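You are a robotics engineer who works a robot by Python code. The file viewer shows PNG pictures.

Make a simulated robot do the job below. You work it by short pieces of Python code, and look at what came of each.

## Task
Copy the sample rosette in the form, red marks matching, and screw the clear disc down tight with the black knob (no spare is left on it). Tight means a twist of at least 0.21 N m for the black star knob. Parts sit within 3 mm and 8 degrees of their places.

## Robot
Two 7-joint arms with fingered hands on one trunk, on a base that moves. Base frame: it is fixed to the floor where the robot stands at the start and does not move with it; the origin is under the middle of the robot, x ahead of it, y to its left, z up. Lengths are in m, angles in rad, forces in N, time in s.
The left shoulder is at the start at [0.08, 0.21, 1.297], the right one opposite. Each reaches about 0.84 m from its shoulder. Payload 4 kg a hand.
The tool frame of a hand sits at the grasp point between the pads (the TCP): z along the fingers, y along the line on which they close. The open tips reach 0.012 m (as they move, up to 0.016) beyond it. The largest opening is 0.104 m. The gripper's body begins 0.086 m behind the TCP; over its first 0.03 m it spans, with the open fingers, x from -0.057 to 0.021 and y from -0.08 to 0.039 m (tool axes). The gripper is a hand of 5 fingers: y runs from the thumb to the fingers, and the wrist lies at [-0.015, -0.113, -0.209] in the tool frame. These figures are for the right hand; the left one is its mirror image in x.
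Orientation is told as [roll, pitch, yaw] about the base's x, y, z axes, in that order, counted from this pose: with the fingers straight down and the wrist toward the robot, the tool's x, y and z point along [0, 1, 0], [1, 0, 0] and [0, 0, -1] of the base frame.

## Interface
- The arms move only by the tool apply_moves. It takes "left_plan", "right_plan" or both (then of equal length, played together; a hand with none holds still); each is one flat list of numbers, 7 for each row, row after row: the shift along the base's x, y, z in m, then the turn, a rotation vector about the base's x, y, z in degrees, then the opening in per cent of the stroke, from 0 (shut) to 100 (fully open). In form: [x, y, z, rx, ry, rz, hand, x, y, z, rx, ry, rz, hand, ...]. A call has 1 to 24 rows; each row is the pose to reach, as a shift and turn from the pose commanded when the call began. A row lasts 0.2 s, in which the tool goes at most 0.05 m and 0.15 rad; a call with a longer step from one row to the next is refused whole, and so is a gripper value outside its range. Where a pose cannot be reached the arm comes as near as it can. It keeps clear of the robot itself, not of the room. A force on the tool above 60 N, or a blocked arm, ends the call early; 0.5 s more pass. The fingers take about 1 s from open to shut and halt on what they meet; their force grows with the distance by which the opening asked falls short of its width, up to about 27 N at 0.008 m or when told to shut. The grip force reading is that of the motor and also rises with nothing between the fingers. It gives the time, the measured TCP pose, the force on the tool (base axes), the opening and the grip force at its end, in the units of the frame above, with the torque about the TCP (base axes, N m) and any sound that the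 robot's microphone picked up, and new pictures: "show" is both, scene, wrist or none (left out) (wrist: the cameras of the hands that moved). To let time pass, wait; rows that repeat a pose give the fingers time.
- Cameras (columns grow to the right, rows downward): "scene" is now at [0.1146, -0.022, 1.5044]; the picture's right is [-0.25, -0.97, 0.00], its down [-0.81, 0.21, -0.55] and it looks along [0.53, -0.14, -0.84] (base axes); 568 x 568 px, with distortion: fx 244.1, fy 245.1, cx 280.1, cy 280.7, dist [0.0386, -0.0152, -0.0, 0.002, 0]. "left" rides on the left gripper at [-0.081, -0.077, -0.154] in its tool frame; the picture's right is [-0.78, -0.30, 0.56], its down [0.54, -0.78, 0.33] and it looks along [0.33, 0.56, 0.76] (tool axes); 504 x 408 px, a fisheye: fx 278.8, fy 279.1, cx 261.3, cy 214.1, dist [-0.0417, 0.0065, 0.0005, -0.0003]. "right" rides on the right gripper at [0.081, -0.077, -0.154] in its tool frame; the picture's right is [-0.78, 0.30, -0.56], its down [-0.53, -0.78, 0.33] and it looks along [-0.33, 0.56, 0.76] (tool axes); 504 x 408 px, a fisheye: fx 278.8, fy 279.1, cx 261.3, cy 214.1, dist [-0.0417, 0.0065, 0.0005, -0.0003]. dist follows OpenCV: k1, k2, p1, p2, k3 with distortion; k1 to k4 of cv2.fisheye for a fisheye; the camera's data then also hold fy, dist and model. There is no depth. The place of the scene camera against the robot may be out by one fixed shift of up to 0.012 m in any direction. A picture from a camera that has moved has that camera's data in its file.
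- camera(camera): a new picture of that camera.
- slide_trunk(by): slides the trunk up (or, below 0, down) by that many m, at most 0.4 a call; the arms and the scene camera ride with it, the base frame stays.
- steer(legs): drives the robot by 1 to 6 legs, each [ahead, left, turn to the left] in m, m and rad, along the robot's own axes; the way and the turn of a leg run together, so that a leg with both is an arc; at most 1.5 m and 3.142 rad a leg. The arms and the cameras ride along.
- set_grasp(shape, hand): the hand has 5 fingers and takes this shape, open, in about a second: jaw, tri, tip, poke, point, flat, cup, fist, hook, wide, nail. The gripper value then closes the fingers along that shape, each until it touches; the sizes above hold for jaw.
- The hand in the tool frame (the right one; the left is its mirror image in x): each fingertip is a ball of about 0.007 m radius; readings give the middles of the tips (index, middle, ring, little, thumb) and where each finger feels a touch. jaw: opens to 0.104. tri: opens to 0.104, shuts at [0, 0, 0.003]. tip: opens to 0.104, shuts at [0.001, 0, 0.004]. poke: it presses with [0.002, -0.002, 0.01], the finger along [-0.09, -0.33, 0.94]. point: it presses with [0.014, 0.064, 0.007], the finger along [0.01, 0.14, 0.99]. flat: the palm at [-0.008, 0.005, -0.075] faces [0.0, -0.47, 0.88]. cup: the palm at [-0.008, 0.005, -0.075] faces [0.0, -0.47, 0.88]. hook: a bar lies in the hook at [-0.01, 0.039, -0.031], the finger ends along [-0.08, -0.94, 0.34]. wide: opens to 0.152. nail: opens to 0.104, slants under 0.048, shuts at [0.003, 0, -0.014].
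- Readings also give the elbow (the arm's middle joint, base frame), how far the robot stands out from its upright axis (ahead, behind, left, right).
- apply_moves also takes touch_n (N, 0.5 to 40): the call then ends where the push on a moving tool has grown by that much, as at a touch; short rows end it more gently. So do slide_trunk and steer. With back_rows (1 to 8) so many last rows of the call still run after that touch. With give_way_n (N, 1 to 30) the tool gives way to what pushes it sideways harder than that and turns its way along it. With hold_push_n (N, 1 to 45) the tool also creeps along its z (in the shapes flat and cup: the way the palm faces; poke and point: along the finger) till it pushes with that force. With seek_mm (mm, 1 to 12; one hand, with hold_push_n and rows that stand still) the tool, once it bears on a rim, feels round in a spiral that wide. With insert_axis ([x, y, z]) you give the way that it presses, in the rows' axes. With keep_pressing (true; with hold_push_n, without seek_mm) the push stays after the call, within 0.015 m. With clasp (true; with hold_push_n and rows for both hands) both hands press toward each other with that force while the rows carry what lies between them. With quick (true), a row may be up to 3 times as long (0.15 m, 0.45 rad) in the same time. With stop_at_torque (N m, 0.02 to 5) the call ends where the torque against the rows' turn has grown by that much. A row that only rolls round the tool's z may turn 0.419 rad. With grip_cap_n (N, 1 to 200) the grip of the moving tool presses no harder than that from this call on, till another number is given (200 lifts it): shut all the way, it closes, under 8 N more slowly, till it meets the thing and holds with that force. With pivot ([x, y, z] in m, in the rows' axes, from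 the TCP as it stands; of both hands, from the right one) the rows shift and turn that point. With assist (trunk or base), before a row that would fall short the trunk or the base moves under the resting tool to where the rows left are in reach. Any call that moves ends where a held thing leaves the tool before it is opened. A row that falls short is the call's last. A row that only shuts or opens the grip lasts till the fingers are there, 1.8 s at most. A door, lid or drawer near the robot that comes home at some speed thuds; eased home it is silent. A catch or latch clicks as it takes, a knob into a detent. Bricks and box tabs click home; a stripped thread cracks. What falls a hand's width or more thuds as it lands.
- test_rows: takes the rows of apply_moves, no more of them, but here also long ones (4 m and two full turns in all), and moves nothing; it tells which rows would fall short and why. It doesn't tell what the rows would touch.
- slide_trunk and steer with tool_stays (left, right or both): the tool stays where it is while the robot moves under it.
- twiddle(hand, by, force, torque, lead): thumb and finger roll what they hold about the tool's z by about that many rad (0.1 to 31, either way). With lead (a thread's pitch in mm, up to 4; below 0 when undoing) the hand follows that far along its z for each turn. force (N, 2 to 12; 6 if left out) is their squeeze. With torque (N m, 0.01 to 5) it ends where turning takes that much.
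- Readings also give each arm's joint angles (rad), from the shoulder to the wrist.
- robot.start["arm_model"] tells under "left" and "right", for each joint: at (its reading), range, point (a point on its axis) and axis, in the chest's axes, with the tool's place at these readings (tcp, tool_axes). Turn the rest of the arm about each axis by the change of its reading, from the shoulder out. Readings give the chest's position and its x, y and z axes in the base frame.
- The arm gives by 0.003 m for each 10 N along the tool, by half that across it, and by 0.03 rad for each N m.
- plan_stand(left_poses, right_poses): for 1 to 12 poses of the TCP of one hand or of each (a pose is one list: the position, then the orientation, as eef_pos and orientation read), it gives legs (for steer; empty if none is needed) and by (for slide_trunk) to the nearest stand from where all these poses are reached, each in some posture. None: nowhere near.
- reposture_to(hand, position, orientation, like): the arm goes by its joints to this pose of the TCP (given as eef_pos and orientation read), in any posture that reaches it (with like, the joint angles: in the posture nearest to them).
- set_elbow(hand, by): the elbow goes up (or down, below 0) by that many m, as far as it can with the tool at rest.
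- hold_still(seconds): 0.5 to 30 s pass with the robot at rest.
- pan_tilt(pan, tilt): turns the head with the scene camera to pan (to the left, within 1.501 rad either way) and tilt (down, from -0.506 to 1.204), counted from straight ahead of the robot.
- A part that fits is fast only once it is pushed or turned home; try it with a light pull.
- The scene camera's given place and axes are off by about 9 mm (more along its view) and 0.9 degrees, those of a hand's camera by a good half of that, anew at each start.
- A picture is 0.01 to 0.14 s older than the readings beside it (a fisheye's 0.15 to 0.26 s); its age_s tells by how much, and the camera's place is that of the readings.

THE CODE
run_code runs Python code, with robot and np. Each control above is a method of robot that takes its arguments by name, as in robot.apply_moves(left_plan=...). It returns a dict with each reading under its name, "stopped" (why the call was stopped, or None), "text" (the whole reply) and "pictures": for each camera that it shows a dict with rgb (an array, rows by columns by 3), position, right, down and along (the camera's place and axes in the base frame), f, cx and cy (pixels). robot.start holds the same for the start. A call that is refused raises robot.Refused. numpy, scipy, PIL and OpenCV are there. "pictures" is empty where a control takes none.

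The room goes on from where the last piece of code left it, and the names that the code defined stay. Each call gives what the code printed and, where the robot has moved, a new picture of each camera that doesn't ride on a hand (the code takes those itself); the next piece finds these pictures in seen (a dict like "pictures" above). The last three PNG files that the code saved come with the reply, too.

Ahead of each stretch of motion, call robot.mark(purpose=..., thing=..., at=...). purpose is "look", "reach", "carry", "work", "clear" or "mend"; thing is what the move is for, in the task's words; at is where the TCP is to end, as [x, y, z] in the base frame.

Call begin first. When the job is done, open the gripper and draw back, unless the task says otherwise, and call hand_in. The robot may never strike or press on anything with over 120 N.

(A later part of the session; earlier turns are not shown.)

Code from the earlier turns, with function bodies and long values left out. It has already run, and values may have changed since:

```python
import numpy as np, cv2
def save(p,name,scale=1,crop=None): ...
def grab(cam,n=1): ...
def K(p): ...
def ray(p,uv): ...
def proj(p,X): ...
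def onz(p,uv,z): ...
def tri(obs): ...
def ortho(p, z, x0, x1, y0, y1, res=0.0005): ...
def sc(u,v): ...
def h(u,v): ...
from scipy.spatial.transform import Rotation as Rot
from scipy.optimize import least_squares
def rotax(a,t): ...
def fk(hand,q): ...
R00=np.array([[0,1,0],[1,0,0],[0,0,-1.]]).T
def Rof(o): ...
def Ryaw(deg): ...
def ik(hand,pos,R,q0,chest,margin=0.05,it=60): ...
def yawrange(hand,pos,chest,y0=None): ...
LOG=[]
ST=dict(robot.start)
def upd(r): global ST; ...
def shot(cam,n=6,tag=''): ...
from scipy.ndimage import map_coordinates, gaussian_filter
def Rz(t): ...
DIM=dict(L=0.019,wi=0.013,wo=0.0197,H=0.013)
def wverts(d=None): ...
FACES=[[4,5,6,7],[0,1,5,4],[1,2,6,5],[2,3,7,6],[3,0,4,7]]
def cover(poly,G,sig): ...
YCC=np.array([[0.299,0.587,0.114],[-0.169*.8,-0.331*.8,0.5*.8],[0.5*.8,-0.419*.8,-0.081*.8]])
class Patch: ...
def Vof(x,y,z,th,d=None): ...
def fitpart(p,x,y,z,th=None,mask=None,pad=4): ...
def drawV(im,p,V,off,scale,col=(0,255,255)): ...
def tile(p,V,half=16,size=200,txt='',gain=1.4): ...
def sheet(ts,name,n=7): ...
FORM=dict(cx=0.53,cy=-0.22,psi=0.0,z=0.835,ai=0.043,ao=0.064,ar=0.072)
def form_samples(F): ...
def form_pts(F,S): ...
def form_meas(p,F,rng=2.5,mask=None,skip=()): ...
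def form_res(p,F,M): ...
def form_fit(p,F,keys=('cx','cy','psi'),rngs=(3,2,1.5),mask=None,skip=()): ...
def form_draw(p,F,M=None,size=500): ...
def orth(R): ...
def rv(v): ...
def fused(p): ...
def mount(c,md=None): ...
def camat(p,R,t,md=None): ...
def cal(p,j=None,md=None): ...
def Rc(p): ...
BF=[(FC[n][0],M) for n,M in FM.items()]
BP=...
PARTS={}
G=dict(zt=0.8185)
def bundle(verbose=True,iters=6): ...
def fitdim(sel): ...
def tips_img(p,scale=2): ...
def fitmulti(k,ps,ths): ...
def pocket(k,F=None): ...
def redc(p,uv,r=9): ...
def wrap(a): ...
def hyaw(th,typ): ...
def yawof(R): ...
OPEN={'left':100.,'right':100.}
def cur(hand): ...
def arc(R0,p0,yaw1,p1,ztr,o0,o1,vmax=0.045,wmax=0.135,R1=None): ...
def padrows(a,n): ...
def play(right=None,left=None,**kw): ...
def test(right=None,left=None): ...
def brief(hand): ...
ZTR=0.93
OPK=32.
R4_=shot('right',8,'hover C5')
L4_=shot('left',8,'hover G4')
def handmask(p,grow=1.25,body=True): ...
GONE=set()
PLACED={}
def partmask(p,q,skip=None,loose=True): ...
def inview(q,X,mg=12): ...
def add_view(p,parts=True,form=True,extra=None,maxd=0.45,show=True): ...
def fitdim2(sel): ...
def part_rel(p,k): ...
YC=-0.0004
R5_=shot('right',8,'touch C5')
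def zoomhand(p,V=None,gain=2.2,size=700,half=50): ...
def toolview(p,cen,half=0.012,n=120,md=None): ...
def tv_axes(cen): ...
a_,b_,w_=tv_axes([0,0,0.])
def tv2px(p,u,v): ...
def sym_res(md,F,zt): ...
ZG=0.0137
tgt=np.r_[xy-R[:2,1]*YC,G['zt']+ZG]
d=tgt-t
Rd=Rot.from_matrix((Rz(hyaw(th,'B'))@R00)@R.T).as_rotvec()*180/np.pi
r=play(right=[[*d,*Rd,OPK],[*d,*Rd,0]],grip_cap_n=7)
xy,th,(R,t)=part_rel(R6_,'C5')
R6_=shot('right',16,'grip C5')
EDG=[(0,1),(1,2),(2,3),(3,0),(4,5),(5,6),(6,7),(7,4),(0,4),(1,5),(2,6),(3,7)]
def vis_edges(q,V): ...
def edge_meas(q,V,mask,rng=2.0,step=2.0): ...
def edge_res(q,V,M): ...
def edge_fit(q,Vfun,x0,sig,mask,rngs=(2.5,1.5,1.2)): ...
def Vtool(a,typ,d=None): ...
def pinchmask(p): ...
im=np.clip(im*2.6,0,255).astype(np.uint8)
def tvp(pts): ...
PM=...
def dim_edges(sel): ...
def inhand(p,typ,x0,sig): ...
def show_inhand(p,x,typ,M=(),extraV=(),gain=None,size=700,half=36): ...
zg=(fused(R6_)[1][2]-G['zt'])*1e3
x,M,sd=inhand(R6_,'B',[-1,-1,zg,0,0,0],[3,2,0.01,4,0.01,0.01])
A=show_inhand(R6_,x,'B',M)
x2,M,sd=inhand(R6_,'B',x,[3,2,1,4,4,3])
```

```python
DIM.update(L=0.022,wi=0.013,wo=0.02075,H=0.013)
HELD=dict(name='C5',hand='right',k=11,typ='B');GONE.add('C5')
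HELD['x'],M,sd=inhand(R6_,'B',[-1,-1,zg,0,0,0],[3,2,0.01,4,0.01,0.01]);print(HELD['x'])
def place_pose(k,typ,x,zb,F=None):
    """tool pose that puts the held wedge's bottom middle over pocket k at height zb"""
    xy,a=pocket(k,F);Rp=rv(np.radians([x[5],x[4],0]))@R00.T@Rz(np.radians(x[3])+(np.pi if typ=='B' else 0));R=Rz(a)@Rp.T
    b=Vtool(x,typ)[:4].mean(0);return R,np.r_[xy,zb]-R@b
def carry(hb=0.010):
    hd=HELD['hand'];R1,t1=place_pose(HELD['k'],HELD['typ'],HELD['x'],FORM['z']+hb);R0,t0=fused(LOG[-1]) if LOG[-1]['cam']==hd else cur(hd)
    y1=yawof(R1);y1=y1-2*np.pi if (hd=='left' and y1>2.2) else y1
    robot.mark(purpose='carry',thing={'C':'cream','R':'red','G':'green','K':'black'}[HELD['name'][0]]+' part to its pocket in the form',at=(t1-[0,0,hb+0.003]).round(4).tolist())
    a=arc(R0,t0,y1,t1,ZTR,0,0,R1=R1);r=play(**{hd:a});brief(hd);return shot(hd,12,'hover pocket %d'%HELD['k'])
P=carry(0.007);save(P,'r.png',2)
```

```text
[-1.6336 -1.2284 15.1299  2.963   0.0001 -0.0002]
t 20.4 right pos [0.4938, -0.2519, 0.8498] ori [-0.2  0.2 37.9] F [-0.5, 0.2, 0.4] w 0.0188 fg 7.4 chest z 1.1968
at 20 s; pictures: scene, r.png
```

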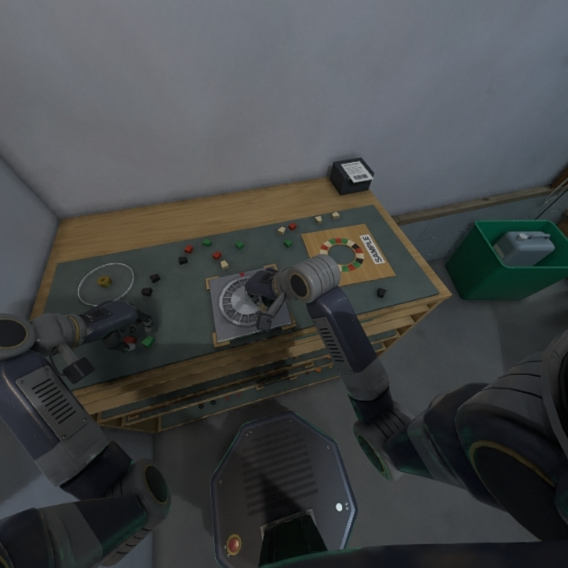

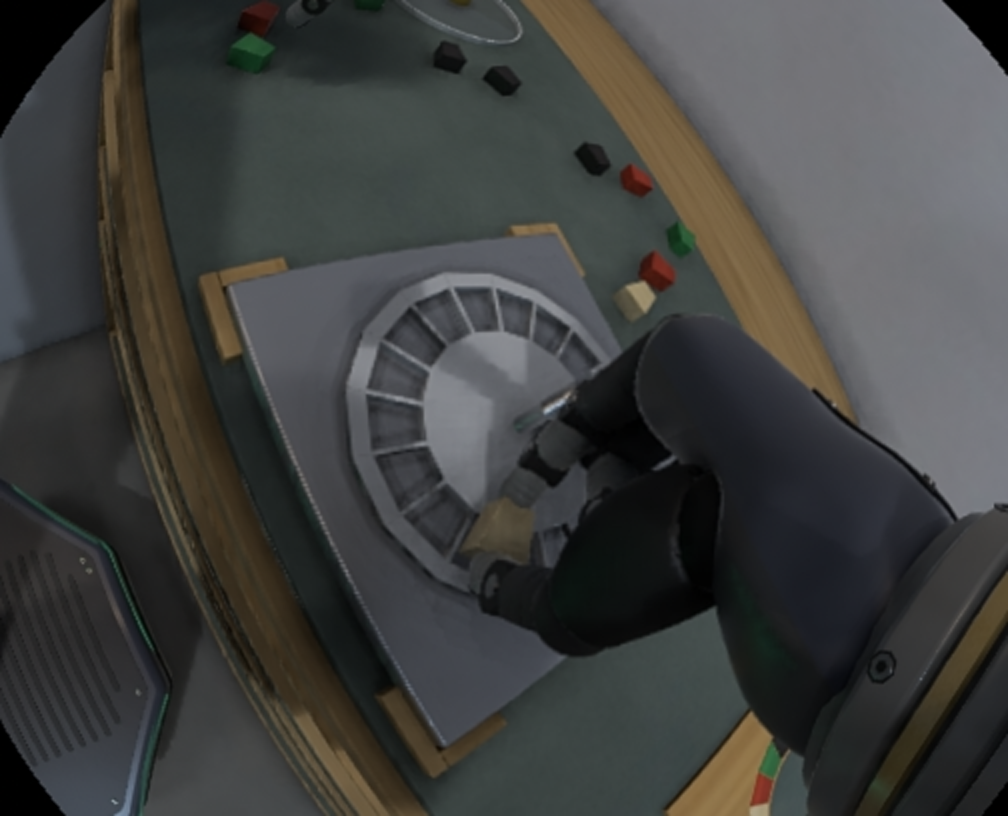

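```python
def heldmask(p):
    q=camat(p,np.eye(3),np.zeros(3));m=np.zeros(p['rgb'].shape[:2],np.uint8)
    cv2.fillPoly(m,[np.round(cv2.convexHull(proj(q,Vtool(HELD['x'],HELD['typ'])).astype(np.float32))).astype(np.int32)],1)
    return (cv2.dilate(m,np.ones((3,3),np.uint8))>0)|pinchmask(p)
def pocket_poly(k,z=None):
    a=FORM['psi']+np.radians(20*k);tn=np.tan(np.radians(10));P=np.array([[FORM['ao'],-FORM['ao']*tn,0],[FORM['ao'],FORM['ao']*tn,0],[FORM['ai'],FORM['ai']*tn,0],[FORM['ai'],-FORM['ai']*tn,0]])
    return P@Rz(a).T+[FORM['cx'],FORM['cy'],FORM['z'] if z is None else z]
def assess(p,add=True,refit=True,sig=(0.7,0.5,0.01,2,2.5,0.01)):
    if add: ts=add_view(p,extra=heldmask(p),maxd=0.36);bundle(iters=4)
    q=cal(p);R,t=q['Tc']
    # what is left between this picture and the form model
    F,M,e=form_fit(q,FORM,keys=('cx','cy'),mask=handmask(p)|heldmask(p)|partmask(p,q),rngs=(1.5,1.2));print(' local form shift',(np.array([F['cx']-FORM['cx'],F['cy']-FORM['cy']])*1e3).round(2),len(M))
    x,Mi,sd=inhand(p,HELD['typ'],HELD['x'],sig);print(' in hand',HELD['x'].round(2),'->',x.round(2),len(Mi))
    if refit: HELD['x']=x
    V=Vtool(HELD['x'],HELD['typ'])@R.T+t;b=V[:4].mean(0);xy,a=pocket(HELD['k'],F);u=(V[0]+V[1]-V[2]-V[3]);err=Rz(-a)[:2,:2]@(b[:2]-xy)*1e3
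    print(' part-pocket radial %.2f tang %.2f mm, yaw %.2f deg, bottom over wall %.2f mm'%(*err,np.degrees(wrap(np.arctan2(u[1],u[0])-a)),(b[2]-FORM['z'])*1e3))
    A=show_inhand(p,x,HELD['typ'],Mi,[(pocket_poly(k)-t)@R for k in (HELD['k']-1,HELD['k'],HELD['k']+1)],size=600)
    save(np.hstack([A,form_draw(q,F,M,600)]),'r.png');return R,t,F
R,t,F=assess(P)
```

```text
form 44 pts, med 0.25 shift mm [-2.3859 -2.5518] deg -0.84
  C1 shift [-4.6 -2.3] dth 1.1 c 2.3 dist 0.35
  G4 shift [-0.1 -4.6] dth -1.6 c 2.1 dist 0.35
rms 0.64 left [ 3.4  5.1  5.6 -1.4  9.4  0.2] [0.4 0.7 0.8 1.  1.  1.3] right [-2.8  0.1 -2.3 -5.4 -5.2  8.6] [0.5 0.7 0.8 0.8 0.7 1.3]
 form [ 537.06 -218.13   21.28  829.43   44.79   67.59   75.3   812.68] [0.68 0.27 1.26 0.69 0.06 0.08 0.09 0.67] jit [0.45 0.47 0.75 0.37 0.37 0.4 ]
 local form shift [ 0.   -0.01] 48
 in hand [-1.63 -1.23 15.13  2.96  0.   -0.  ] -> [-2.2   0.44 15.13  3.3  -0.76 -0.  ] 43
 part-pocket radial -2.15 tang -1.11 mm, yaw 0.09 deg, bottom over wall 7.25 mm
at 20 s; pictures: r.png
```

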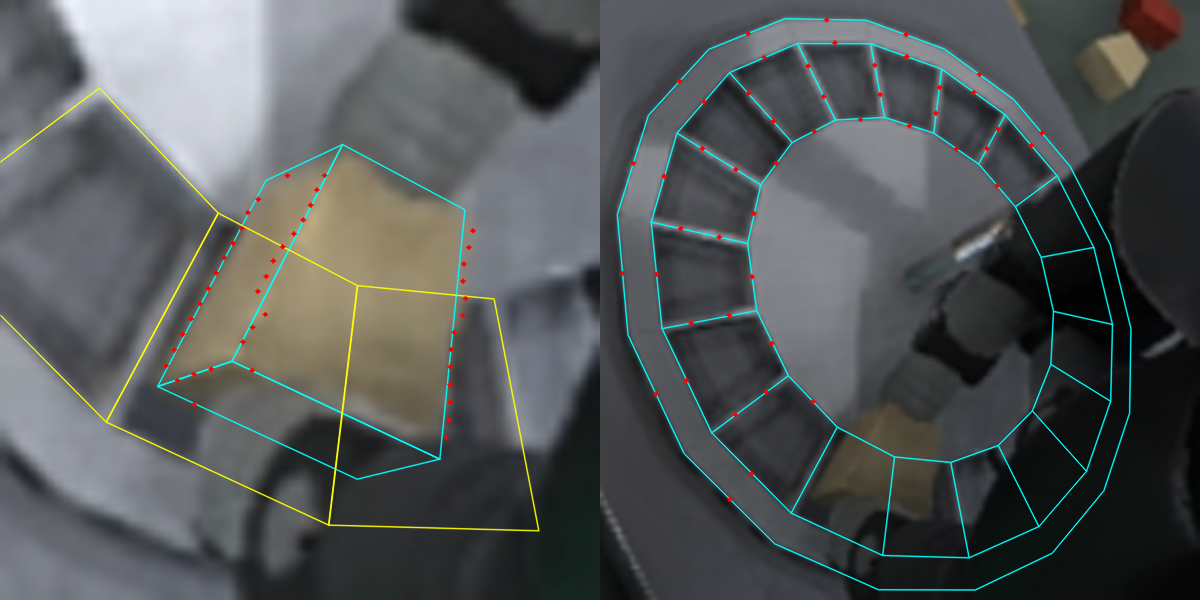

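```python
print(P['age_s'],P['position'],(P['j']*1e3).round(1),P['st']['right_eef_pos'],P['st']['right_fingertips'],P['st']['right_touch'])
P2=grab('right',6);print(P2['age_s'],P2['position'],np.abs(P2['rgb'].astype(int)-P['rgb']).mean())
P2['cam']='right';P2['st']=P['st']
for pp in (P,P2):
    q=cal(pp,np.zeros(6));F_,M,e=form_fit(q,FORM,keys=('cx','cy','psi','z'),mask=handmask(pp)|heldmask(pp),rngs=(4,3,2,1.5));print(len(M),e,{k:round((F_[k]-FORM[k])*1e3,2) for k in('cx','cy','psi','z')})
save(np.clip(128+4*(P2['rgb'].astype(int)-P['rgb']),0,255).astype(np.uint8),'r.png',2)
```

```text
0.22 [ 0.3826 -0.2353  1.0041] [ 0.3  0.9  1.8  0.2 -0.6  0.8] [0.4938, -0.2519, 0.8498] [[-0.0009, 0.0149, 0.0043], [-0.0073, -0.0015, -0.0591], [-0.0248, -0.0052, -0.0651], [-0.0363, -0.0057, -0.0714], [0.0, -0.0171, 0.0034]] [[-0.0002, 0.0105, 0.0034], None, None, None, [0.0, -0.0116, 0.0025]]
0.22 [ 0.3826 -0.2353  1.0041] 0.5330882352941176
48 0.051711485406738734 {'cx': np.float64(-0.13), 'cy': np.float64(-0.87), 'psi': np.float64(-2.02), 'z': np.float64(-2.12)}
48 0.05391475883341979 {'cx': np.float64(-0.13), 'cy': np.float64(-0.87), 'psi': np.float64(-2.05), 'z': np.float64(-2.12)}
at 20 s; pictures: r.png
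```

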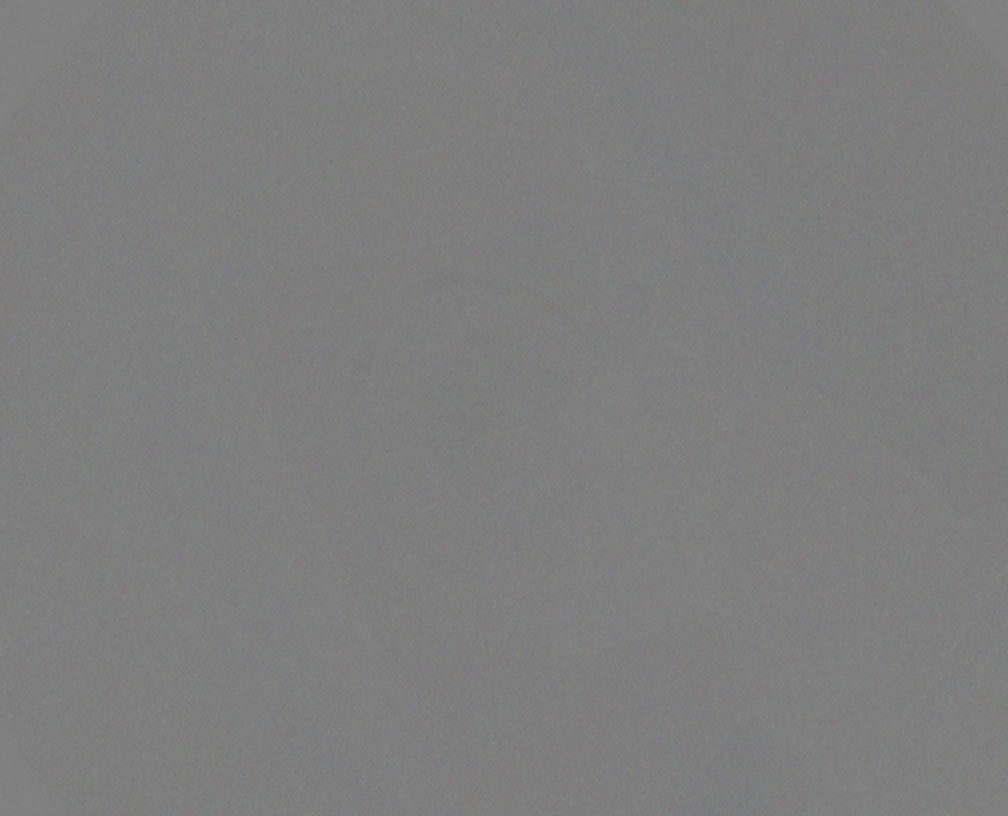

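```python
def drop_view(p):
    BF[:]=[b for b in BF if b[0] is not p];BP[:]=[b for b in BP if b[0] is not p]
drop_view(P)
upd(robot.hold_still(seconds=0.5));brief('right')
P=shot('right',12,'hover pocket 11');print(P['position'],np.abs(P2['rgb'].astype(int)-P['rgb']).mean())
q=cal(P);F_,M,e=form_fit(q,FORM,keys=('cx','cy','psi','z'),mask=handmask(P)|heldmask(P),rngs=(4,3,2,1.5));print(len(M),e,{k:round((F_[k]-FORM[k])*1e3,2) for k in('cx','cy','psi','z')})
L5_=shot('left',8,'hover G4 settled');save(np.clip(128+4*(L5_['rgb'].astype(int)-L4_['rgb']),0,255).astype(np.uint8),'l.png',2)
```

```text
t 20.9 right pos [0.4938, -0.2522, 0.8501] ori [-0.2  0.2 37.9] F [0.2, -0.1, -0.1] w 0.0188 fg 7.1 chest z 1.1968
[ 0.3824 -0.2355  1.0043] 2.4960949657640836
48 0.06026828348762769 {'cx': np.float64(-0.19), 'cy': np.float64(-1.05), 'psi': np.float64(-1.33), 'z': np.float64(0.61)}
at 21 s; pictures: scene, l.png
```

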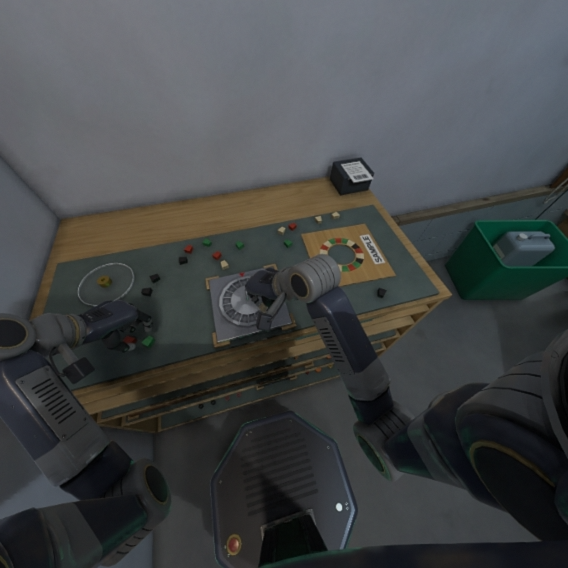

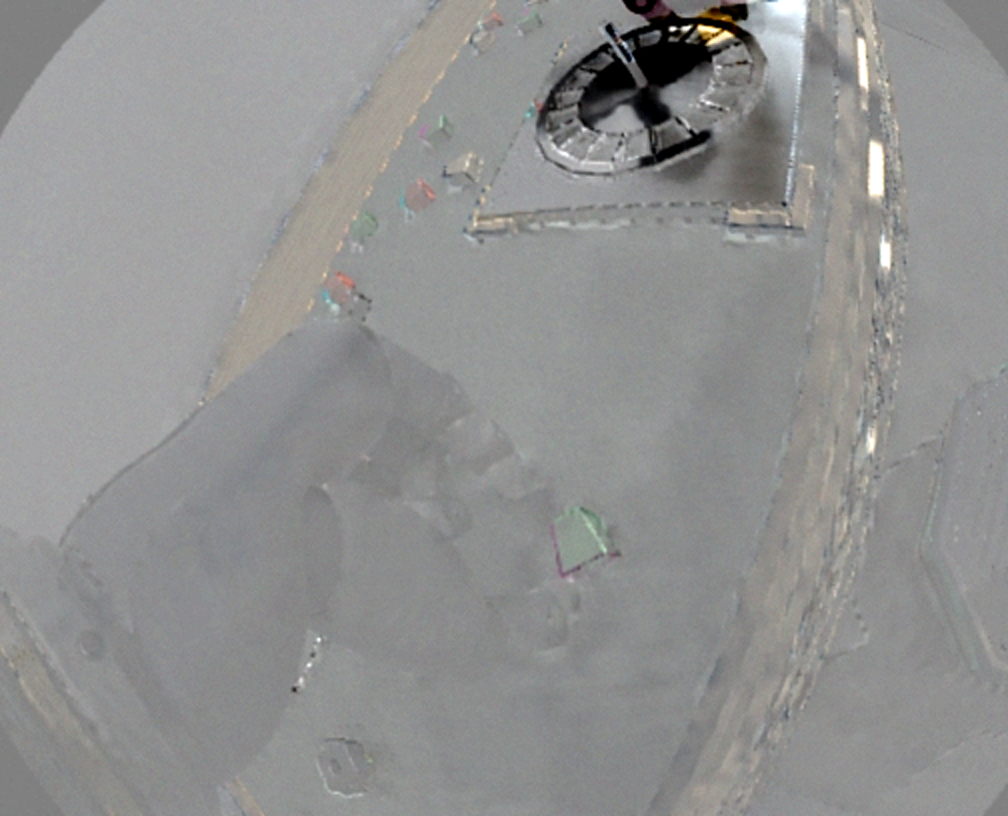

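```python
drop_view(L4_)
m=np.zeros((408,504),bool);m[:22,300:400]=True
add_view(L5_,extra=m)
x,Mi,sd=inhand(P,'B',HELD['x'],[3,3,0.01,4,3,0.01]);HELD['x']=x;print(x,sd)
R,t,F=assess(P);print((P['j']*1e3).round(1))
print(inhand(P,'B',HELD['x'],[3,3,3,4,4,4])[::2])
```

```text
form 63 pts, med 0.14 shift mm [-0.5711  0.4887] deg -0.04
  C1 shift [-1.6 -0.2] dth 0.9 c 2.2 dist 0.41
  G4 shift [-0.3 -1.1] dth 0.3 c 2.5 dist 0.22
  R1 shift [-2.2 -0.9] dth -2.9 c 4.1 dist 0.45
  R2 shift [-1.4 -0.2] dth -1.3 c 1.8 dist 0.43
[-2.3702  0.6472 15.1288  3.5778 -2.4426 -0.0001] [0.0664 0.1833 0.0143 0.5733 0.6242 0.0143]
 form 48 pts, med 0.13 shift mm [ 0.1927 -0.8676] deg -0.11
  C1 shift [ 0.2 -0.9] dth 1.3 c 2.4 dist 0.35
  G4 shift [0.8 0.2] dth -0.6 c 2.2 dist 0.35
rms 0.63 left [ 3.3  4.9  5.7 -1.9  9.2  0. ] [0.4 0.7 0.8 1.  1.1 1.3] right [-3.   0.3 -1.6 -5.7 -5.   8.6] [0.5 0.7 0.8 0.8 0.7 1.3]
 form [ 537.11 -218.28   21.27  829.49   44.76   67.56   75.26  812.72] [0.68 0.27 1.27 0.69 0.06 0.08 0.09 0.67] jit [0.43 0.47 0.5  0.43 0.3  0.38]
 local form shift [-0.01 -0.01] 48
 in hand [-2.37  0.65 15.13  3.58 -2.44 -0.  ] -> [-2.15  0.44 15.13  3.31 -2.54 -0.  ] 42
 part-pocket radial -1.81 tang -0.92 mm, yaw 0.08 deg, bottom over wall 5.65 mm
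[ 0.1  0.8  0.  -0.4 -0.3  0.7]
(array([-1.1791, -0.6219, 13.0597,  2.6725, -2.4713,  0.6841]), array([0.4428, 0.4896, 0.9253, 0.6601, 0.6277, 1.1871]))
at 21 s; pictures: r.png
```

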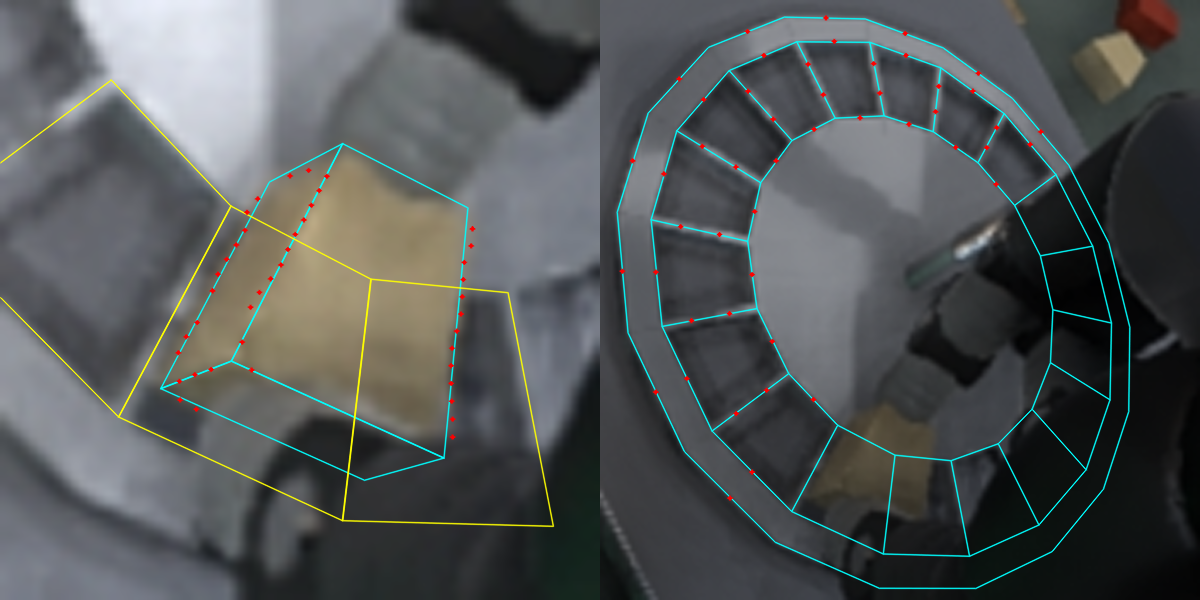

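```python
def settle(hand,tag,n=12):
    upd(robot.hold_still(seconds=0.5));return shot(hand,n,tag)
def delta(R,t,F,zb,out=0.00015):
    x=HELD['x'].copy();xy,a=pocket(HELD['k'],F);xy=xy+out*np.array([np.cos(a),np.sin(a)])
    R1=Rz(a-np.radians(x[3])-(np.pi if HELD['typ']=='B' else 0))@R00
    t1=np.r_[xy,zb]-R1@Vtool(x,HELD['typ'])[:4].mean(0)
    return t1-t,np.degrees(Rot.from_matrix(R1@R.T).as_rotvec())
x=HELD['x'].copy();x[2]=14.3;HELD['x']=inhand(P,'B',x,[3,3,0.01,4,2,0.01])[0]
R,t,F=assess(P,add=False)
d,Rd=delta(R,t,F,FORM['z']+0.0015);print(d*1e3,Rd)
r=play(right=[[*d,*Rd,0]],touch_n=2);tp=t+d
P=settle('right','low pocket 11');brief('right')
R,t,F=assess(P);print('move error',(t-tp)*1e3)
```

```text
local form shift [-0.01 -0.01] 48
 in hand [-1.76 -0.01 14.3   3.06 -2.57  0.  ] -> [-1.76 -0.01 14.3   3.05 -2.57  0.  ] 42
 part-pocket radial -1.38 tang -1.33 mm, yaw -0.18 deg, bottom over wall 6.48 mm
[-0.2726 -2.0742 -4.973 ] [0.2462 0.0097 0.1763]
t 22.1 right pos [0.4936, -0.2551, 0.847] ori [-0.2  0.2 38.5] F [0.2, -0.2, -0.2] w 0.0188 fg 7.3 chest z 1.1968
 form 48 pts, med 0.21 shift mm [ 0.9819 -0.0229] deg -0.12
  C1 shift [2.  0.4] dth 0.9 c 1.8 dist 0.35
  G4 shift [1.6 1.6] dth -0.9 c 2.0 dist 0.35
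rms 0.62 left [ 3.2  5.1  5.9 -1.7  9.3  0. ] [0.4 0.7 0.8 1.  1.1 1.3] right [-3.   0.5 -1.4 -5.6 -4.9  8.5] [0.4 0.6 0.8 0.8 0.7 1.2]
 form [ 537.23 -218.29   21.34  829.5    44.73   67.53   75.23  812.74] [0.63 0.26 1.23 0.68 0.06 0.08 0.09 0.67] jit [0.41 0.44 0.58 0.44 0.29 0.37]
 local form shift [-0.   -0.01] 48
 in hand [-1.76 -0.01 14.3   3.05 -2.57  0.  ] -> [-1.53  0.   14.3   2.21 -1.8   0.  ] 41
 part-pocket radial 0.52 tang 0.78 mm, yaw -0.51 deg, bottom over wall 1.74 mm
move error [ 0.5787 -1.0458  0.2471]
at 22 s; pictures: scene, r.png
```

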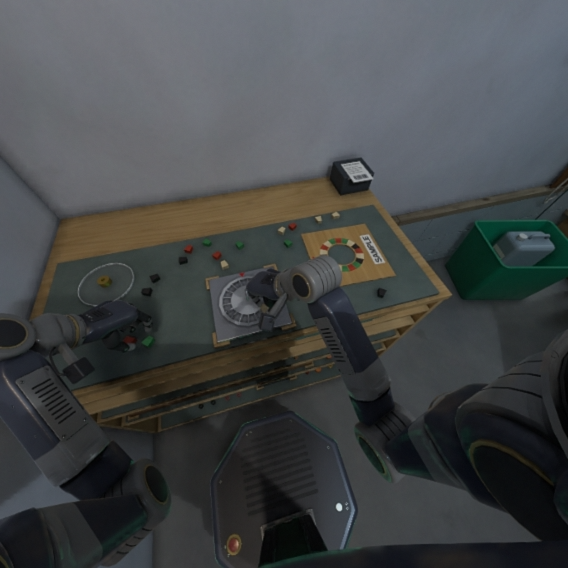

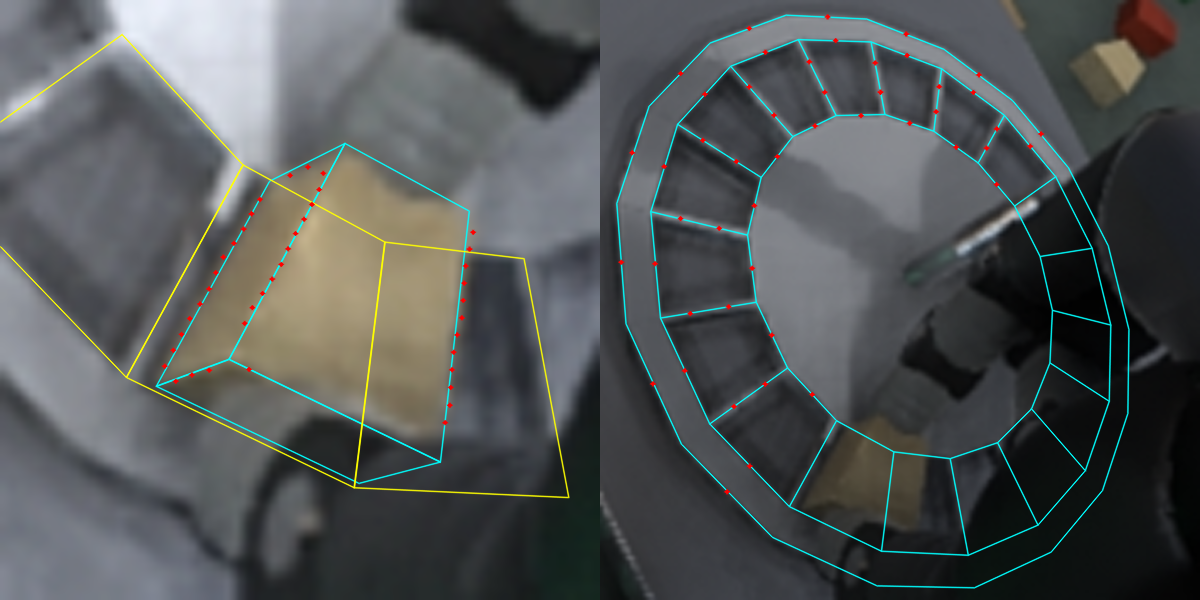

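```python
d,Rd=delta(R,t,F,FORM['z']+0.0012);print(d*1e3,Rd)
rows=[[*d,*Rd,0]]+[[d[0],d[1],d[2]-0.002*i,*Rd,0] for i in range(1,5)]
r=play(right=rows,touch_n=2);tp=t+d
P=settle('right','in pocket 11');brief('right');print(ST.get('right_touch'))
R,t,F=assess(P);print('move error',(t-tp)*1e3)
```

```text
[-0.2457  0.7519 -0.5289] [0.2617 0.0257 0.5074]
STOPPED: stopped in row 5 (right hand): the force on the tool changed by as much as was asked; the commanded pose now lies on the row's line, as far along as the tool got
t 24.0 right pos [0.4922, -0.2537, 0.8414] ori [ 0.4  0.1 39. ] F [0.5, -0.1, 1.6] w 0.0188 fg 6.5 chest z 1.1968
[[0.0011, 0.0113, 0.0051], None, None, None, [0.0009, -0.0114, 0.0026]]
 form 48 pts, med 0.17 shift mm [-0.8524  0.797 ] deg -0.03
  C1 shift [-0.1  1.1] dth 1.5 c 2.3 dist 0.35
  G4 shift [-0.8  1.6] dth -1.0 c 2.2 dist 0.34
rms 0.61 left [ 3.1  5.   5.7 -1.5  9.5 -0.3] [0.4 0.6 0.8 1.  1.1 1.3] right [-3.2  0.4 -1.3 -5.6 -4.7  8.1] [0.4 0.6 0.8 0.7 0.6 1.2]
 form [ 537.01 -218.31   21.84  829.53   44.74   67.54   75.25  812.76] [0.6  0.26 1.2  0.68 0.06 0.08 0.09 0.67] jit [0.52 0.45 0.59 0.42 0.3  0.37]
 local form shift [-0.01  0.  ] 48
 in hand [-1.53  0.   14.3   2.21 -1.8   0.  ] -> [-2.16 -0.06 14.3   1.6  -4.55 -0.  ] 41
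 part-pocket radial -0.23 tang 0.94 mm, yaw -0.64 deg, bottom over wall -2.81 mm
move error [ 0.1327  0.3348 -3.987 ]
at 24 s; pictures: scene, r.png
```

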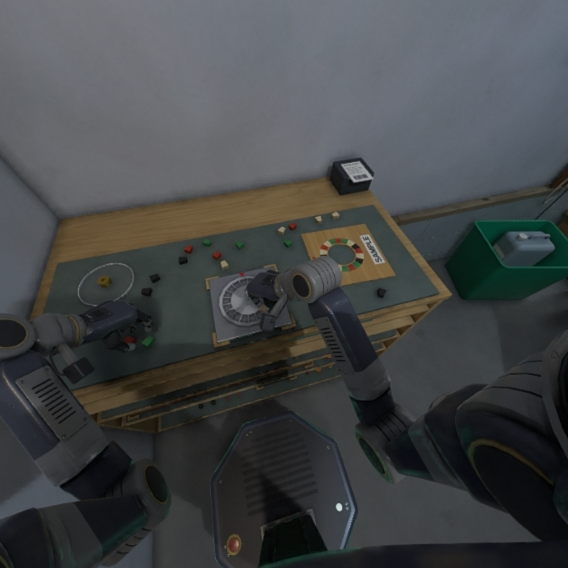

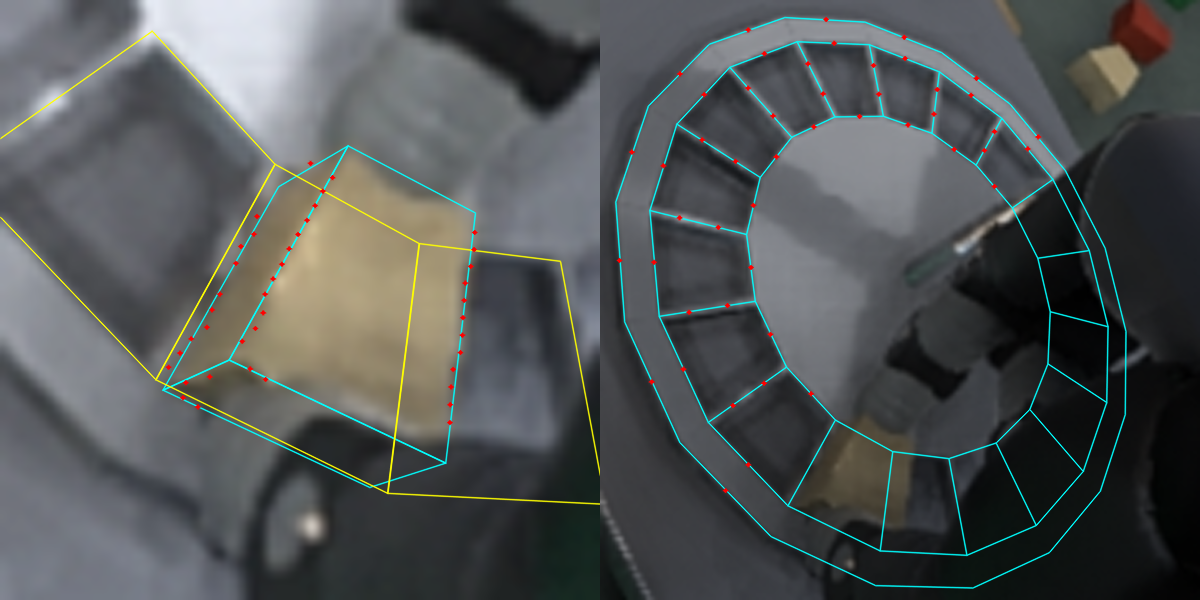

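```python
CN={'C':'cream','R':'red','G':'green','K':'black'}
ZH=0.036
def goto_part(hand,name,typ,release=True,other=None,yawfix=None):
    R0,t0=cal(LOG[-1])['Tc'] if LOG[-1]['cam']==hand else cur(hand)
    y1=hyaw(PARTS[name]['th'],typ) if yawfix is None else yawfix;R1=Rz(y1)@R00;p1=np.r_[PARTS[name]['xy']-R1[:2,1]*YC,G['zt']+ZH]
    if release:
        robot.mark(purpose='clear',thing=CN[HELD['name'][0]]+' part in its pocket',at=t0.round(4).tolist())
        play(**{hand:[[0,0,0,0,0,0,28]]});PLACED[HELD['k']]=HELD['name']
    robot.mark(purpose='reach',thing=CN[name[0]]+' part',at=p1.round(4).tolist())
    a=arc(R0,t0,y1,p1,ZTR,OPEN[hand],OPK);play(**{hand:a},**(other or {}));p=settle(hand,'hover '+name,10);brief(hand);return p
def ring_img(p,size=600):
    q=cal(p);a=np.radians(np.arange(0,360,20));uv=proj(q,np.c_[FORM['cx']+0.08*np.cos(a),FORM['cy']+0.08*np.sin(a),FORM['z']+0*a]);lo=np.floor(uv.min(0)).astype(int)-4;n=int(np.ptp(uv,axis=0).max())+9
    im=cv2.copyMakeBorder(p['rgb'],600,600,600,600,cv2.BORDER_CONSTANT)[lo[1]+600:lo[1]+600+n,lo[0]+600:lo[0]+600+n];im=cv2.resize(np.clip(im*1.4,0,255).astype(np.uint8),(size,size),interpolation=cv2.INTER_CUBIC)
    for k in PLACED:
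        V=Vof(*pocket(k)[0],FORM['z']-0.005,pocket(k)[1]);cv2.polylines(im,[np.round(((proj(q,V[4:])-lo+.5)*size/n-.5)*16).astype(np.int32)],True,(0,255,255),1,cv2.LINE_AA,4)
    return im
P=goto_part('right','K4','A');Lx=shot('left',8,'look')
save(P,'r.png',2);save(ring_img(Lx,800),'l.png')
```

```text
t 29.0 right pos [0.4724, -0.5814, 0.8498] ori [ -0.2  -0.2 -36.5] F [-0.8, 0.4, 0.3] w 0.0328 fg 0.0 chest z 1.1968
at 29 s; pictures: scene, r.png, l.png
```

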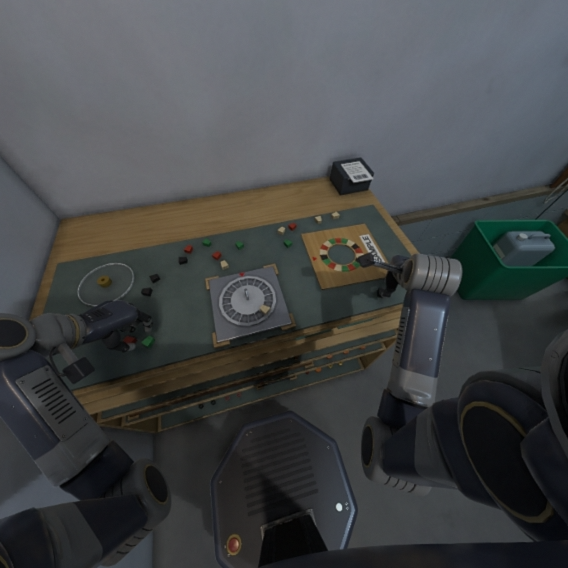

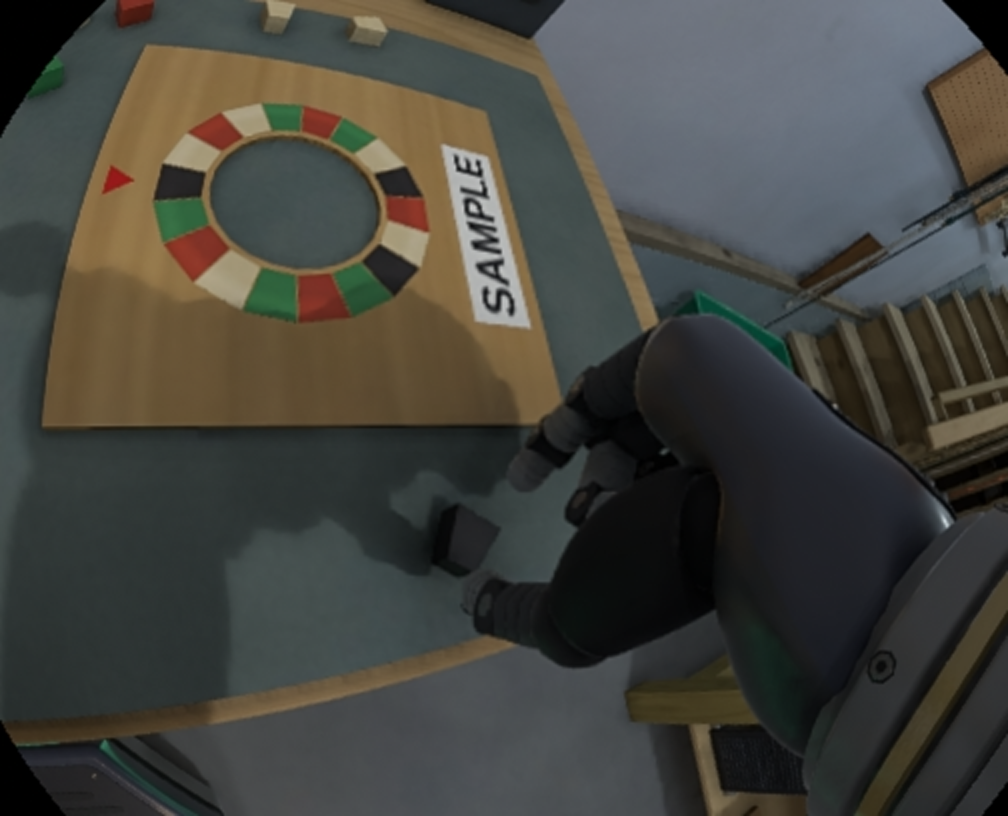

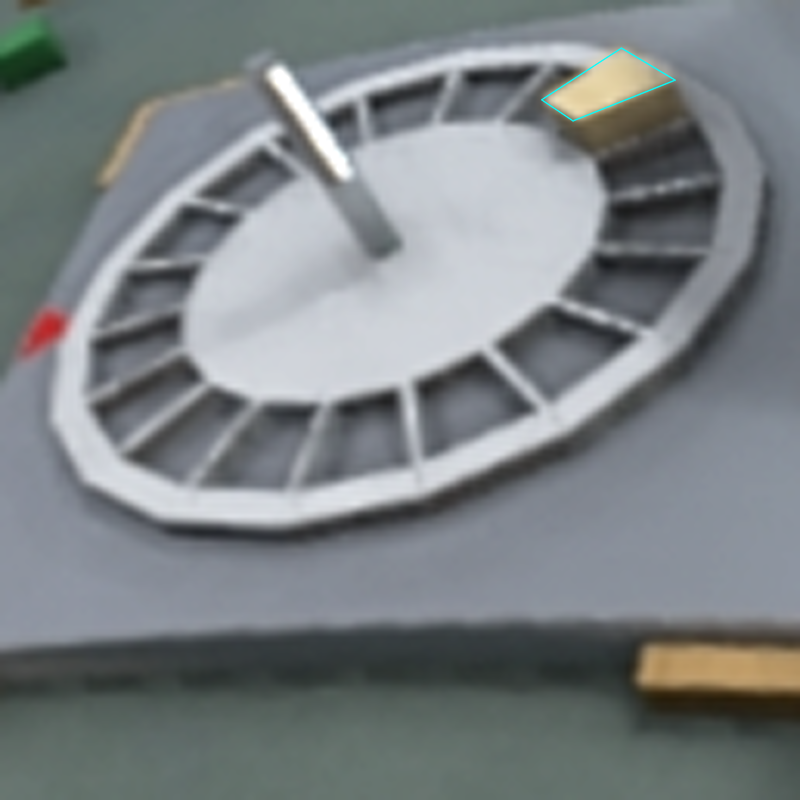

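```python
XC={'right':0.0003,'left':-0.0003};GRIPS=[]
def loose_fit(p,name):
    q=cal(p);xy,th,(R,t)=part_rel(p,name)
    a,M,sd=edge_fit(q,lambda a:Vof(xy[0]+a[0]*1e-3,xy[1]+a[1]*1e-3,G['zt'],th+np.radians(a[2])),[0,0,0],[1,1,3],handmask(p,1.0),(1.5,1.2))
    return xy+a[:2]*1e-3,th+np.radians(a[2]),R,t,a
def pick(p,hand,name,k,typ,add=True,zg=ZG):
    if add: add_view(p,maxd=0.33)
    xy,th,R,t,a=loose_fit(p,name);dpos=np.linalg.norm(xy-PARTS[name]['xy']);print(' loose',name,xy,'th %.1f'%np.degrees(th),'edge corr',a.round(2),'vs map %.1f mm'%(dpos*1e3))
    assert dpos<0.006 and abs(wrap(th-PARTS[name]['th']))<0.2
    t1=tile(cal(p),Vof(*xy,G['zt'],th),24,500,name,2.0)
    R1=Rz(hyaw(th,typ))@R00;tgt=np.r_[xy-R1[:2,1]*YC-R1[:2,0]*XC[hand],G['zt']+zg];d=tgt-t;Rd=np.degrees(Rot.from_matrix(R1@R.T).as_rotvec())
    robot.mark(purpose='reach',thing=CN[name[0]]+' part',at=tgt.round(4).tolist())
    rows=[[*d[:2]*0.9,d[2]*0.45,*Rd*0.9,OPK],[*d[:2],d[2]*0.85,*Rd,OPK],[*d,*Rd,OPK],[*d,*Rd,0]]
    r=play(**{hand:rows},grip_cap_n=7);g=settle(hand,'grip '+name,12);brief(hand);print(' touch',ST.get(hand+'_touch'))
    HELD.update(name=name,hand=hand,k=k,typ=typ);GONE.add(name)
    z=((fused(g)[1][2]*2+tgt[2])/3-G['zt'])*1e3
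    x,M,sd=inhand(g,typ,[0,-0.3,z,0,0,0],[2,1,0.01,4,0.01,0.01]);HELD['x']=x;GRIPS.append((hand,name,typ,x.copy()));print(' in hand',x.round(2),sd.round(2),len(M),'landing err',((fused(g)[1]-tgt)*1e3).round(1))
    save(np.hstack([t1,show_inhand(g,x,typ,M,size=500)]),'l.png');return g
def carry(hb=0.010):
    hd=HELD['hand'];R0,t0=cal(LOG[-1])['Tc'];xy,a=pocket(HELD['k']);x=HELD['x']
    y1=wrap(a-np.radians(x[3])-(np.pi if HELD['typ']=='B' else 0));R1=Rz(y1)@R00;t1=np.r_[xy,FORM['z']+hb]-R1@Vtool(x,HELD['typ'])[:4].mean(0)
    robot.mark(purpose='carry',thing=CN[HELD['name'][0]]+' part to its pocket in the form',at=(t1-[0,0,hb+0.003]).round(4).tolist())
    play(**{hd:arc(R0,t0,y1,t1,ZTR,0,0)});p=settle(hd,'hover pocket %d'%HELD['k']);brief(hd);HELD['tp']=t1;return p
g=pick(P,'right','K4',0,'A')
```

```text
no form ValueError
  K4 shift [-0.1  1.6] dth 0.1 c 2.4 dist 0.22
 loose K4 [ 0.472  -0.5786] th -36.8 edge corr [ 0.02  0.17 -0.48] vs map 1.7 mm
t 31.9 right pos [0.4736, -0.5796, 0.8263] ori [  0.2   0.  -36.5] F [0.1, 1.0, 1.2] w 0.0193 fg 6.9 chest z 1.1968
 touch [[0.0002, 0.0112, 0.0039], None, None, None, [-0.0003, -0.0095, 0.003]]
 in hand [ 0.03  0.91 13.51  2.31  0.    0.  ] [0.06 0.15 0.01 0.55 0.01 0.01] 43 landing err [ 0.9 -0.9 -0.3]
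at 32 s; pictures: scene, l.png
```

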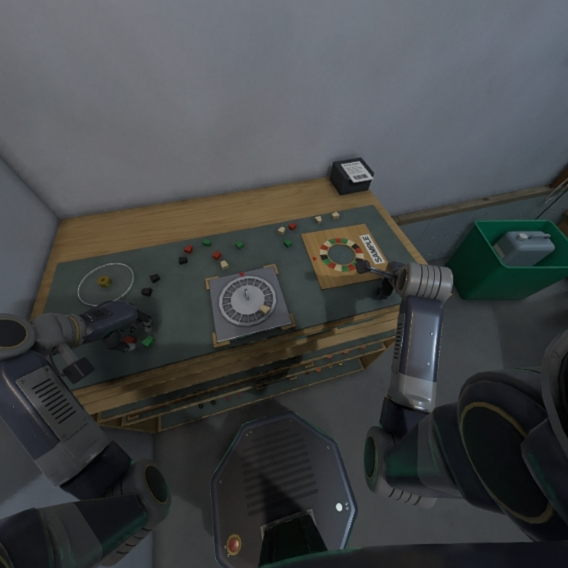

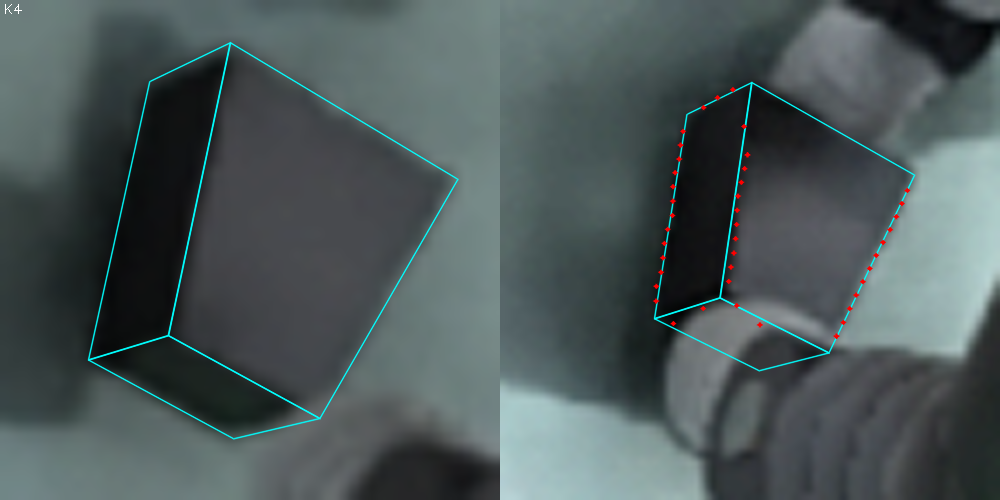

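```python
ims=[]
for p in (P,g):
    q=camat(p,np.eye(3),np.zeros(3));im=cv2.resize(np.clip(p['rgb']*2.2,0,255).astype(np.uint8),None,fx=3,fy=3,interpolation=cv2.INTER_CUBIC)
    for y in (-0.0562,0.0562):
        for z in (-0.038,-0.025,-0.01,0.011):
            a=np.radians(np.arange(0,360,30));uv=proj(q,np.c_[0.0035*np.cos(a),y+0.0035*np.sin(a),z+0*a]);cv2.polylines(im,[np.round((uv+.5)*3).astype(np.int32)],True,(255,255,0),1,cv2.LINE_AA)
    ims.append(im[430:1200,550:1250])
save(np.hstack(ims),'r.png')
```

```text
at 32 s; pictures: r.png
```

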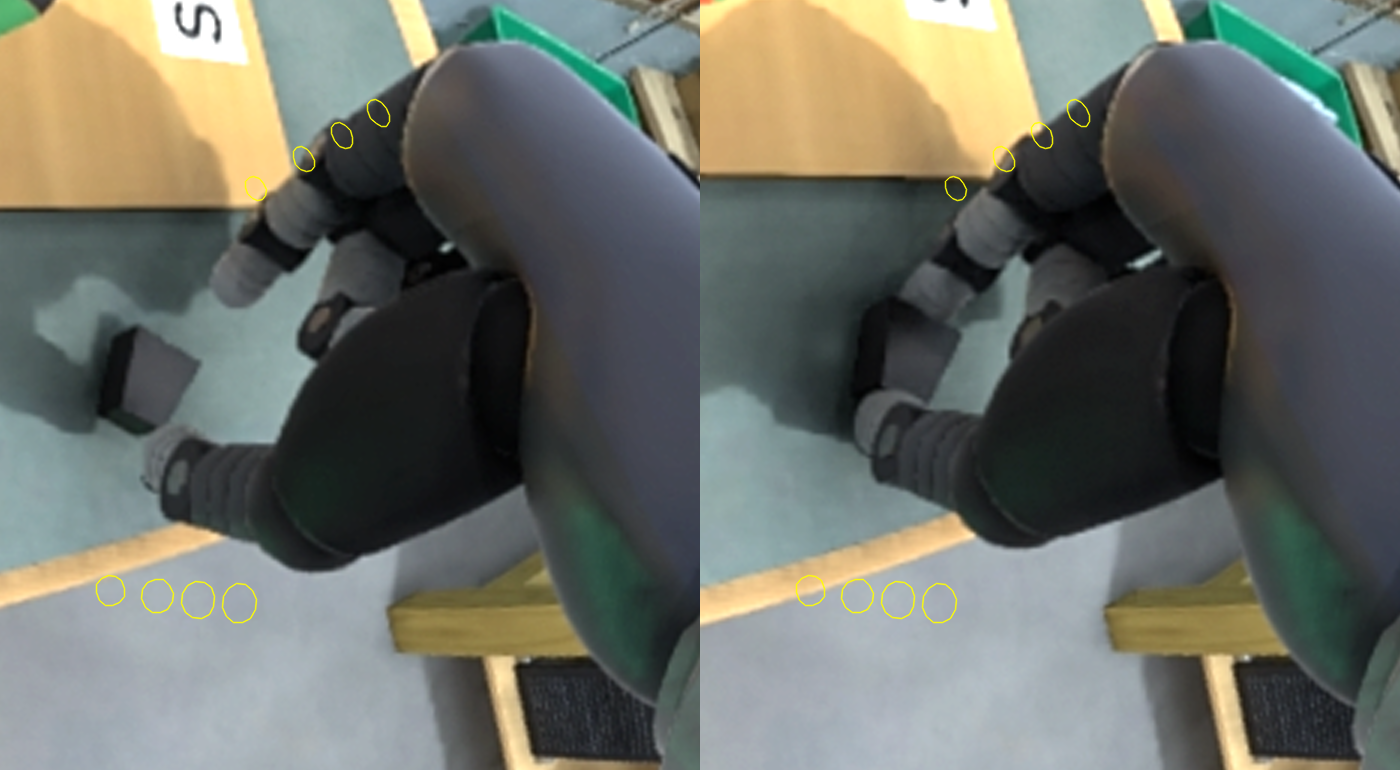

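```python
P=carry(0.004);R,t,F=assess(P,sig=(1,1.2,0.01,2,2,0.01));print('landing',(t-HELD['tp'])*1e3,ST.get('right_touch'))
```

```text
t 35.4 right pos [0.5885, -0.2139, 0.8468] ori [ 0.2  0.3 -1.5] F [0.1, 0.4, 0.5] w 0.018 fg 7.3 chest z 1.1969
 form 47 pts, med 0.12 shift mm [-2.3745  0.1594] deg -0.12
  C1 shift [-3.  -0.1] dth 1.7 c 1.5 dist 0.25
  G1 shift [-2.2  0.2] dth 0.1 c 2.6 dist 0.32
  G2 shift [-2.3  0.2] dth -0.1 c 1.4 dist 0.31
  K1 shift [-2.9 -0.3] dth 1.1 c 1.5 dist 0.29
  K2 shift [-2.4  0.2] dth 0.4 c 1.4 dist 0.29
  R1 shift [-2.3  0. ] dth -0.4 c 1.7 dist 0.32
  R2 shift [-2.3  0. ] dth -0.8 c 2.2 dist 0.27
rms 0.63 left [ 3.   5.5  5.9 -0.8 10.1 -0.8] [0.4 0.5 0.8 1.  1.1 1.1] right [-3.3  1.  -1.  -5.5 -4.2  7.2] [0.3 0.5 0.7 0.7 0.6 1. ]
 form [ 537.05 -218.1    22.22  829.52   44.66   67.48   75.14  812.77] [0.45 0.24 0.97 0.68 0.05 0.07 0.08 0.67] jit [0.68 0.43 0.58 0.41 0.27 0.37]
 local form shift [-0.01 -0.  ] 48
 in hand [ 0.03  0.91 13.51  2.31  0.    0.  ] -> [ 0.6   2.31 13.51  1.5   4.05  0.  ] 45
 part-pocket radial 0.52 tang 3.84 mm, yaw -1.23 deg, bottom over wall 3.92 mm
landing [-0.976   2.8169 -0.1062] [[0.001, 0.0119, 0.0042], None, None, None, [0.0005, -0.0096, 0.0034]]
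at 35 s; pictures: scene, r.png
```

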